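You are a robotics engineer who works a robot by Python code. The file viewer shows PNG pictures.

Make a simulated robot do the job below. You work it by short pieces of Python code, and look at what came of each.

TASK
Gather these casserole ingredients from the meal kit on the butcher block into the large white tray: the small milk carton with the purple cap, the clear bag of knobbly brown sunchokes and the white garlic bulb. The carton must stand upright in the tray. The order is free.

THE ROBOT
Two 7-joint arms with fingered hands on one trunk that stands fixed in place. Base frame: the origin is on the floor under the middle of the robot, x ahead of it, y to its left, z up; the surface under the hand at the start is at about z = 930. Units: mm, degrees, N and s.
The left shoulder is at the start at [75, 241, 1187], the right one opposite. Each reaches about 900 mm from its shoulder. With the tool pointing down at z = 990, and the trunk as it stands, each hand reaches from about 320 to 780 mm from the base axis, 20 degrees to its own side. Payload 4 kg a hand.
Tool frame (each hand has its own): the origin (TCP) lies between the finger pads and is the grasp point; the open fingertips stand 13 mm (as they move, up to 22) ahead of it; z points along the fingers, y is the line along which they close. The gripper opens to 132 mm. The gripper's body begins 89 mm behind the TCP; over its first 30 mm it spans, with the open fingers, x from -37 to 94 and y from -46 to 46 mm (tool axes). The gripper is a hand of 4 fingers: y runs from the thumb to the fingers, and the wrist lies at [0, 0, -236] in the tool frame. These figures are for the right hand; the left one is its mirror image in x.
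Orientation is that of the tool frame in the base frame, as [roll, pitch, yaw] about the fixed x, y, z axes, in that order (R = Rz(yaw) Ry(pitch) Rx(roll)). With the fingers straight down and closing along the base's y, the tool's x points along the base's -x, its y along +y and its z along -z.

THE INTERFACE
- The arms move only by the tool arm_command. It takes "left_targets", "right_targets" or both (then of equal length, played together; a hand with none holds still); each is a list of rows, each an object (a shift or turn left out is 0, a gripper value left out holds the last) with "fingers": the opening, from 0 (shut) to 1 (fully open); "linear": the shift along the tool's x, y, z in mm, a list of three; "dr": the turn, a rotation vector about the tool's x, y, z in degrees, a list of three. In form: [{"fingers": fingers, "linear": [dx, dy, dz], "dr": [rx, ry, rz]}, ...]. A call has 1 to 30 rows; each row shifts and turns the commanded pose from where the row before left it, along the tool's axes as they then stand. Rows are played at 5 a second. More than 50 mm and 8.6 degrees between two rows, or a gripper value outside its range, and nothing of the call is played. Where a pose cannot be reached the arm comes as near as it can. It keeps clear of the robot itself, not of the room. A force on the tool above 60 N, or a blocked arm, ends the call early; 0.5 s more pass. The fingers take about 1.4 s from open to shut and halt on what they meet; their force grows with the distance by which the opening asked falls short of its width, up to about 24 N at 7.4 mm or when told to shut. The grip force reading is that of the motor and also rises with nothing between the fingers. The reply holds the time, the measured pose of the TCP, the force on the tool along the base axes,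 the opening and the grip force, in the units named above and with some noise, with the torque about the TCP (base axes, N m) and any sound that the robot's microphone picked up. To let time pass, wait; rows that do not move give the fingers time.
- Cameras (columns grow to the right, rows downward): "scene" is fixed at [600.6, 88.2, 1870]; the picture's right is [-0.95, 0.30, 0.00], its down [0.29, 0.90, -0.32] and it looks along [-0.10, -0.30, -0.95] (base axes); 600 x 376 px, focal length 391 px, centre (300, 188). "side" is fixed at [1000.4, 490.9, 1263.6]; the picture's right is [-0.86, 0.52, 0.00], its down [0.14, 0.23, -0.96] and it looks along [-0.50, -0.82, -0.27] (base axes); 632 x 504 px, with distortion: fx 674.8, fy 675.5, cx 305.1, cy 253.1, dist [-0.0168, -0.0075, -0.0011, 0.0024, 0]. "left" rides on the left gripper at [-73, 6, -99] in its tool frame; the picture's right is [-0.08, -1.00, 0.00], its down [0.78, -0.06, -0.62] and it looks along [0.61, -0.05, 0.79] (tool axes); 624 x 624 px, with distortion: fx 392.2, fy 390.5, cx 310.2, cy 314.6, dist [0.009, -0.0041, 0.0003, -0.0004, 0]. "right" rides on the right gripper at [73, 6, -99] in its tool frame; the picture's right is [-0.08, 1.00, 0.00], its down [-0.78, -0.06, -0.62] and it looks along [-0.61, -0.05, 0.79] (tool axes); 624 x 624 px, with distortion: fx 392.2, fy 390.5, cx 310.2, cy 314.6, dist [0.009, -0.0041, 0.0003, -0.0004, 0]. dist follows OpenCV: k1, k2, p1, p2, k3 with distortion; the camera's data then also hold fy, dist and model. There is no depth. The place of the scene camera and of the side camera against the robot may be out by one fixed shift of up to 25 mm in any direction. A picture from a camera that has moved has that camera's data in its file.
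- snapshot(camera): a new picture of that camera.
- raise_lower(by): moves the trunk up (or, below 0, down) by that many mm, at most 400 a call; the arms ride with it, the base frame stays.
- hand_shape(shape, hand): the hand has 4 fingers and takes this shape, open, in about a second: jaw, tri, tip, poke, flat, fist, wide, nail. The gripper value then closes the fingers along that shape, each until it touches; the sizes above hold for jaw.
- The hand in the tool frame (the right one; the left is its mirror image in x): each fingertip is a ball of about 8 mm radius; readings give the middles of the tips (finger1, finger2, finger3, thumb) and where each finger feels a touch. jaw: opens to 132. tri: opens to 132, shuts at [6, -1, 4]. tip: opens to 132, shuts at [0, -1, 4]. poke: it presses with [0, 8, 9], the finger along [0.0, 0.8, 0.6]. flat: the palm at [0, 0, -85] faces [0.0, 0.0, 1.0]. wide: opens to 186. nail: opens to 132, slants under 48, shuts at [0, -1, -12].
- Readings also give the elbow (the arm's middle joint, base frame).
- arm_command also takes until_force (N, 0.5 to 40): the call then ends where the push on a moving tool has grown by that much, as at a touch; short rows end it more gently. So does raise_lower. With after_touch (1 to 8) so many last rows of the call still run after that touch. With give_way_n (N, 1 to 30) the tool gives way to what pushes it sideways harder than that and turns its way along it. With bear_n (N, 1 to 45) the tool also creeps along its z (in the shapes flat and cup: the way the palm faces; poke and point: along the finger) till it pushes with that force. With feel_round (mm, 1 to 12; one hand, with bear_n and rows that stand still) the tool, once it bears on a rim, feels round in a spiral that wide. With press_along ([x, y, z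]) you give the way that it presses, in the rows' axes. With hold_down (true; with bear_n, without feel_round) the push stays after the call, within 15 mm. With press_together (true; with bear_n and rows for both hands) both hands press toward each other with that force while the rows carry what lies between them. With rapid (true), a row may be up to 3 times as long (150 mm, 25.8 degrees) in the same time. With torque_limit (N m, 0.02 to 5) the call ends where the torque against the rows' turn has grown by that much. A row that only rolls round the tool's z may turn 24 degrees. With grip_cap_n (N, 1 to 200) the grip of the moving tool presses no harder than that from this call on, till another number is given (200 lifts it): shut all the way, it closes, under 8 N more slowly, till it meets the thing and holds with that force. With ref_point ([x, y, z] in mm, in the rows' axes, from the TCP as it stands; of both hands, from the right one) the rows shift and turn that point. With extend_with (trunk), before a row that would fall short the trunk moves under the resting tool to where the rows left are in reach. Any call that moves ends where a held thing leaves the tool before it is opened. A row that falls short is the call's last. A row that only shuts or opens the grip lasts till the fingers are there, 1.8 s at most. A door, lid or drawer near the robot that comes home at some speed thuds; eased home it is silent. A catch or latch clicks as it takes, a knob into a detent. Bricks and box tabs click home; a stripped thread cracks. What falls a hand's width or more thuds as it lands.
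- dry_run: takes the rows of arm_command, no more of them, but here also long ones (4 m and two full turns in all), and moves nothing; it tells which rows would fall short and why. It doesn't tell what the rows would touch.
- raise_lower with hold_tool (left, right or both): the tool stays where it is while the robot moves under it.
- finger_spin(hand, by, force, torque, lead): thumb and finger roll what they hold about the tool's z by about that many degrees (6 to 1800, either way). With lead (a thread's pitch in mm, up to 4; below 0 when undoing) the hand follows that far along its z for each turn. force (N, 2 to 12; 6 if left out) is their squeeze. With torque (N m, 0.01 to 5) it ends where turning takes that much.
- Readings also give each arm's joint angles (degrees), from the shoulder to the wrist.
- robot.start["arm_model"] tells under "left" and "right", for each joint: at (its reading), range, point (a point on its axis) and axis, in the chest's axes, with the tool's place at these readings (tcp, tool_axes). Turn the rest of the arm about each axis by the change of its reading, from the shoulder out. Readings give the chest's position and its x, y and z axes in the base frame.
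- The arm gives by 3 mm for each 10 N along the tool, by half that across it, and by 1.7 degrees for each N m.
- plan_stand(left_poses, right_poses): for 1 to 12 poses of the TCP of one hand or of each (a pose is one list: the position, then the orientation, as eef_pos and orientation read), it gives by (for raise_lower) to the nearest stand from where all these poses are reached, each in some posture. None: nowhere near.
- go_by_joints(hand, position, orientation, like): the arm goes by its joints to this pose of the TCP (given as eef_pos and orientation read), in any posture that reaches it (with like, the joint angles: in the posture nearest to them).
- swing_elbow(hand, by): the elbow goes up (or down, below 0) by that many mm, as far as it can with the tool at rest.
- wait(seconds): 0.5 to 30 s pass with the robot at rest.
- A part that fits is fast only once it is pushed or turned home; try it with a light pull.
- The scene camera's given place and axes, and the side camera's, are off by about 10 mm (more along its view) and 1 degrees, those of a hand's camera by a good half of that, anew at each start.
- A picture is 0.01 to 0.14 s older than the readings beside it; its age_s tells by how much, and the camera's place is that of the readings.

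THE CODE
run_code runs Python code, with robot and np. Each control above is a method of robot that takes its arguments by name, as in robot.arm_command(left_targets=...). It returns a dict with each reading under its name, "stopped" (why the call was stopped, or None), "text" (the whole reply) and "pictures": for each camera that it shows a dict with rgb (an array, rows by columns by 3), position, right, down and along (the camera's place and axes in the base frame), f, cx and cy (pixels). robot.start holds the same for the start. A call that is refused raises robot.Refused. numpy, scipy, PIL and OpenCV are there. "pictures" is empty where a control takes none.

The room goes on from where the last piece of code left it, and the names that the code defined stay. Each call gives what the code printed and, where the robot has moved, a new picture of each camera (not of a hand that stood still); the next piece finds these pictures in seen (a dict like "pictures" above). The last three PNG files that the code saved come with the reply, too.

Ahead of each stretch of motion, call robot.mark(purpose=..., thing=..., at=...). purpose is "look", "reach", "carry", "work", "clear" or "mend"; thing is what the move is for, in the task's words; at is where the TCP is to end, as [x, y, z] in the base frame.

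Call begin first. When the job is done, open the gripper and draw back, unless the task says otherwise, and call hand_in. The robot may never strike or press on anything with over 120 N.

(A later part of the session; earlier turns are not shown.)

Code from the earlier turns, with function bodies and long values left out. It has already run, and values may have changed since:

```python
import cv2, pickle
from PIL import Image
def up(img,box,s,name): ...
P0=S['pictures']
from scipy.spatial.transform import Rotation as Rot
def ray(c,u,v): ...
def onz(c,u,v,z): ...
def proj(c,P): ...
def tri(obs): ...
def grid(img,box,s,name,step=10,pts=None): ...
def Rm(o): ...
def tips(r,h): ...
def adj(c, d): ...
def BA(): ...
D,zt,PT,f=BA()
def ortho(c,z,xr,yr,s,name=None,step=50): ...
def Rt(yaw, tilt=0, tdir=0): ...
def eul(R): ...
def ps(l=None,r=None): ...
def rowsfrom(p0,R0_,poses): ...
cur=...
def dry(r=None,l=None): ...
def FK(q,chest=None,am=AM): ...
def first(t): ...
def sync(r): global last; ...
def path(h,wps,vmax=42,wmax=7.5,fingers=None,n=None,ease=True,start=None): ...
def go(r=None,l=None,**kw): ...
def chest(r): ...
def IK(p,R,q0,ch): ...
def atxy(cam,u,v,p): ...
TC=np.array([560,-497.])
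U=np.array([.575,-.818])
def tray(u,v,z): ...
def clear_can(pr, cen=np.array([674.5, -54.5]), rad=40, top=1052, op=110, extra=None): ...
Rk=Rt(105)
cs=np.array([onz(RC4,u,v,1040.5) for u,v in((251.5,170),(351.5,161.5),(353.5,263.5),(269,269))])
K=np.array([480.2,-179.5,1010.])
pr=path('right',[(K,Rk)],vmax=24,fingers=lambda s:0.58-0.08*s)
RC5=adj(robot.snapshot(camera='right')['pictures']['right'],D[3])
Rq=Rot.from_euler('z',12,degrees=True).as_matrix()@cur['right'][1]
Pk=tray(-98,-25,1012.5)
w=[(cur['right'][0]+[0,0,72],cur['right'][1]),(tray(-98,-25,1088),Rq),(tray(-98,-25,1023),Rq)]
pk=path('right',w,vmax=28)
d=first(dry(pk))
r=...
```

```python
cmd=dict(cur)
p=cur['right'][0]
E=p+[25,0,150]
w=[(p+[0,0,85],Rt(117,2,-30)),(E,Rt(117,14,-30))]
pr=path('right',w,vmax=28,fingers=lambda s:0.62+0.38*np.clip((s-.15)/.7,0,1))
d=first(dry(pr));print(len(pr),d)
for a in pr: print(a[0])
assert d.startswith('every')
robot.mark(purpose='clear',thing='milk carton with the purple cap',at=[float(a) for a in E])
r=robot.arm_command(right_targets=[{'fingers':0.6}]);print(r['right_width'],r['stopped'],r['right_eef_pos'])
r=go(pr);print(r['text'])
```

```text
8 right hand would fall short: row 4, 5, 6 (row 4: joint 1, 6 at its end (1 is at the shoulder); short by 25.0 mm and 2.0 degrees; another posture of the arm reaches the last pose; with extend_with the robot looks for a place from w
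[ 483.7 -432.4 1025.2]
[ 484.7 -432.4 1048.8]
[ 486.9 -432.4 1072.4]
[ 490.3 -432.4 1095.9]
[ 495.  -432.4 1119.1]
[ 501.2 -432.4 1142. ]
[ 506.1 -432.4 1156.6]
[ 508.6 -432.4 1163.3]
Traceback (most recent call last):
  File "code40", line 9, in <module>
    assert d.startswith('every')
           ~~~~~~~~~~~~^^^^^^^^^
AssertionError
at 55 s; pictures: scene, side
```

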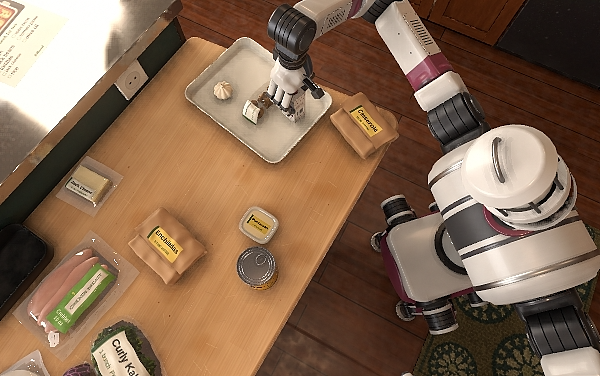

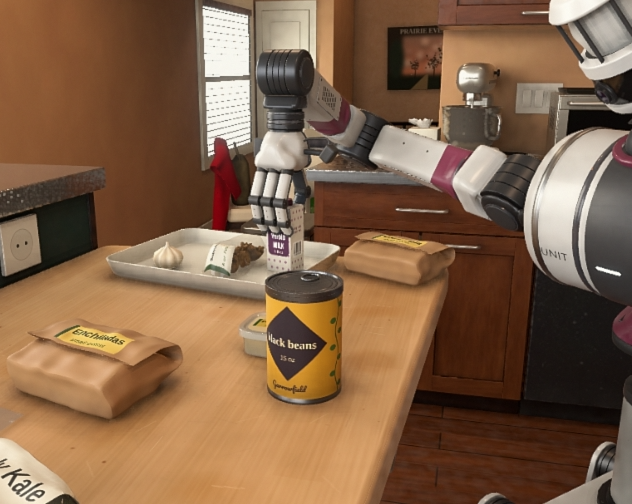

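```python
E=p+[20,10,145]
w=[(p+[0,0,80],Rt(117,9,25)),(E,Rt(117,22,25))]
pr=path('right',w,vmax=28,fingers=lambda s:0.64+0.36*np.clip((s-.1)/.7,0,1))
d=first(dry(pr));print(len(pr),d)
assert d.startswith('every')
robot.mark(purpose='clear',thing='milk carton with the purple cap',at=[float(a) for a in E])
r=robot.arm_command(right_targets=[{'fingers':0.62}]);print(r['right_width'],r['stopped'],r['right_eef_pos'])
r=go(pr);print(r['text'])
```

```text
7 every row is in reach
79.4 None [483.2, -431.4, 1013.3]
time: 58.4
left_eef_pos: [471.5, 289.5, 1107.5]
left_orientation: [-179.8, -0.3, -179.9]
left_force: [-0.1, -0.4, -0.1]
left_ft_torque: [0.05, 0.04, -0.01]
left_width: 131.9
left_grasp_force: 0.2
left_shape: jaw
left_fingertips: [[-22.2, 73.9, 4.3], [-0.4, 73.6, 4.9], [23.3, 74.7, 5.3], [-0.1, -76.0, 3.5]]
left_joint angles: [168.0, 58.0, 75.5, 110.0, -52.0, -109.6, 145.2]
left_elbow: [287.2, 517.0, 1217.9]
right_eef_pos: [503.1, -422.4, 1158.3]
right_orientation: [158.4, 0.6, 116.9]
right_force: [-0.7, 0.3, -0.2]
right_ft_torque: [-0.02, 0.0, 0.02]
right_width: 131.3
right_grasp_force: 0.0
right_shape: jaw
right_fingertips: [[22.6, 74.2, 5.3], [0.3, 74.2, 4.4], [-22.7, 73.5, 4.8], [-0.5, -75.4, 4.3]]
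right_joint angles: [159.8, 75.3, 95.6, 100.4, -68.3, -113.6, 7.0]
right_elbow: [235.8, -563.0, 1140.6]
right joints allow a turn about the tool's z of: [160.0, -180.0]
trunk travel left (down, up): [-79.0, 272.0]
chest position: [137.1, -0.2, 1066.8]
chest axes: [[0.9097, 0.0, -0.4152], [0.0, 1.0, 0.0001], [0.4152, -0.0001, 0.9097]]
at 58 s; pictures: scene, right, side
```

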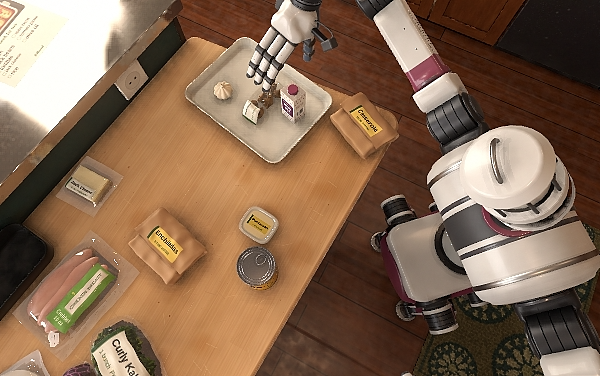

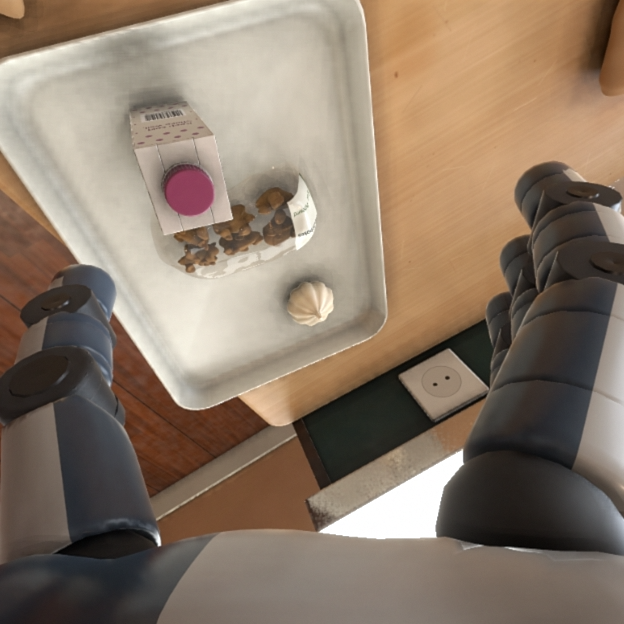

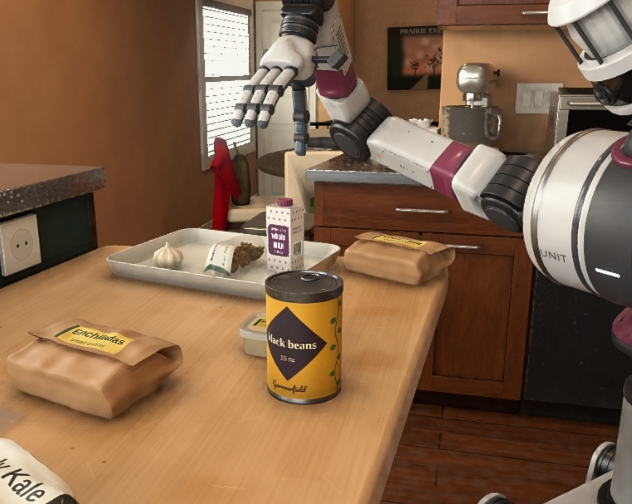

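```python
a=P0['scene']['rgb'];b=seen['scene']['rgb']
df=np.clip(np.abs(a.astype(int)-b.astype(int))*3,0,255).astype(np.uint8)
im=np.hstack([b[:,:420],df[:,:420]]);Image.fromarray(cv2.resize(im,None,fx=2,fy=2,interpolation=cv2.INTER_CUBIC)).save('a.png')
up(seen['side']['rgb'],(90,180,470,320),4,'b.png')
```

```text
at 58 s; pictures: a.png, b.png
```

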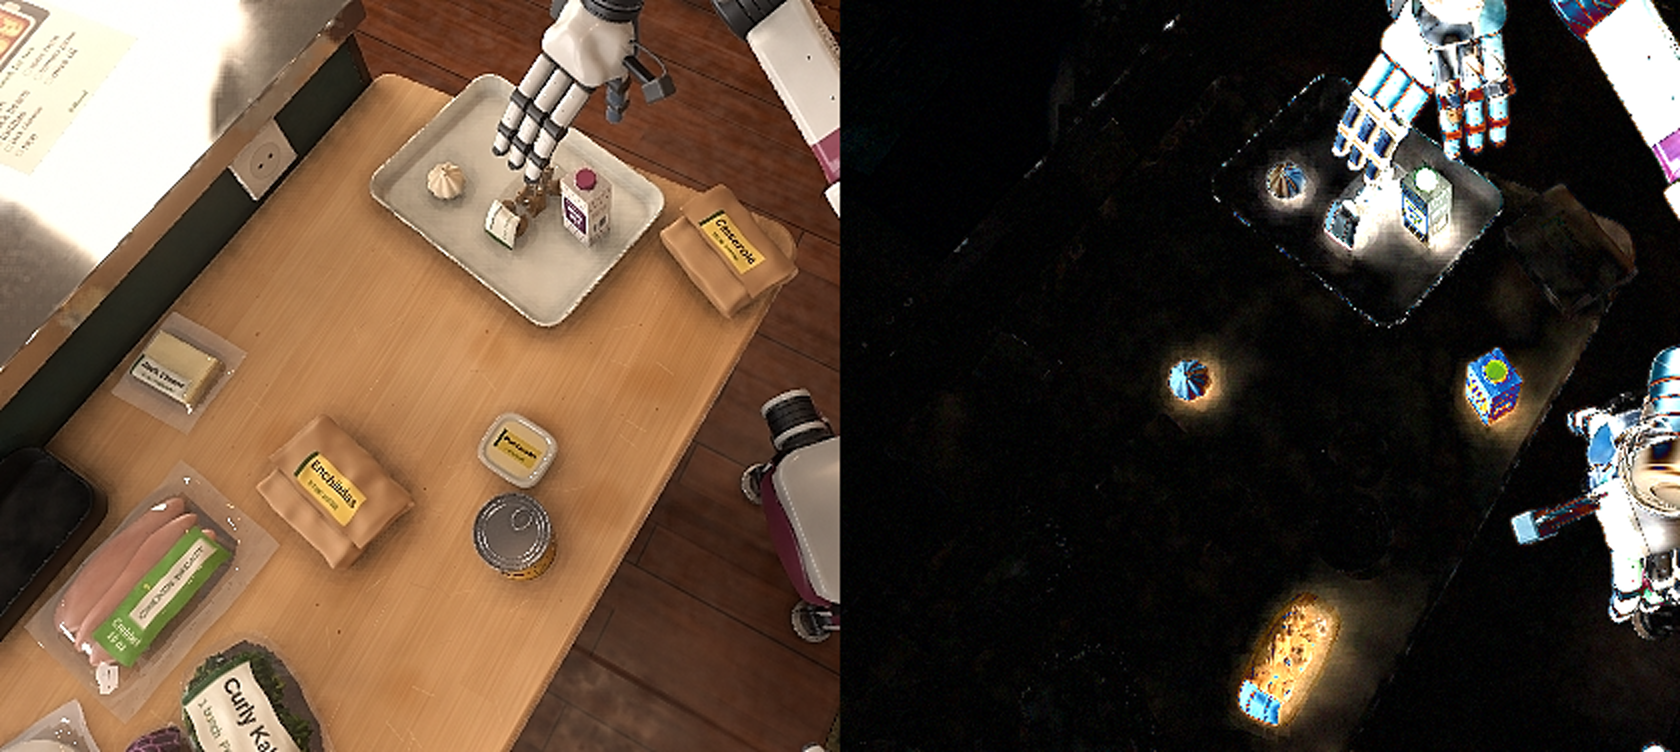

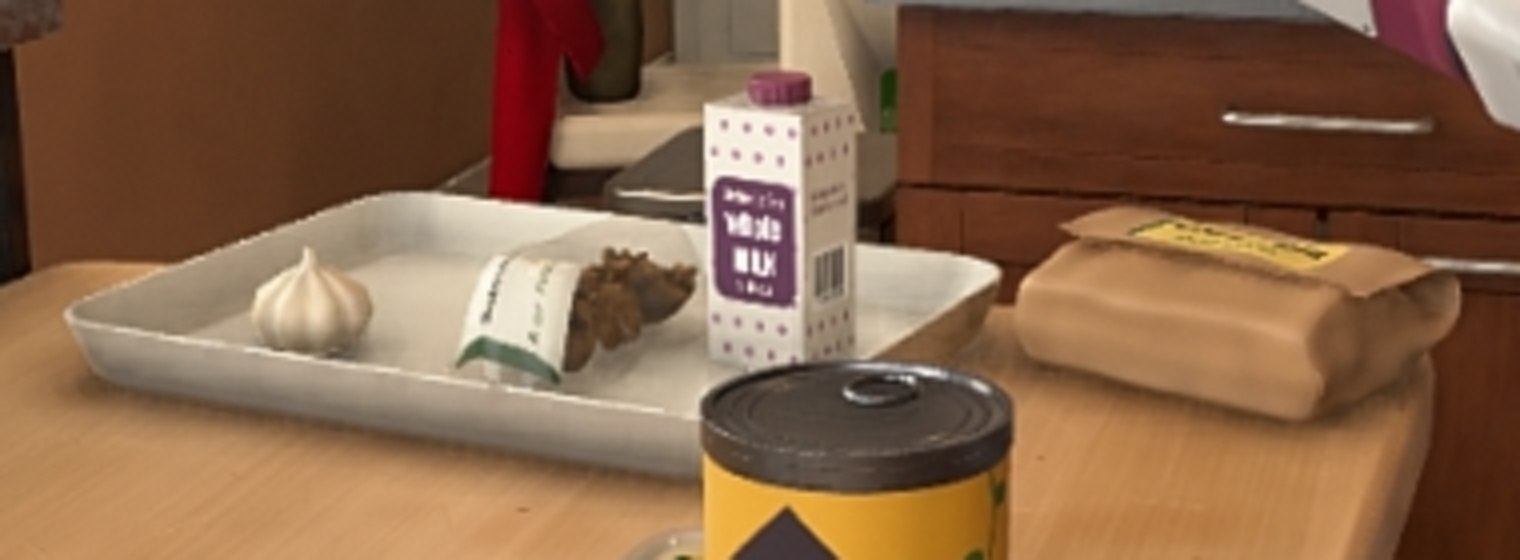

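Request:
hand_in()

```text
Handed in.
```

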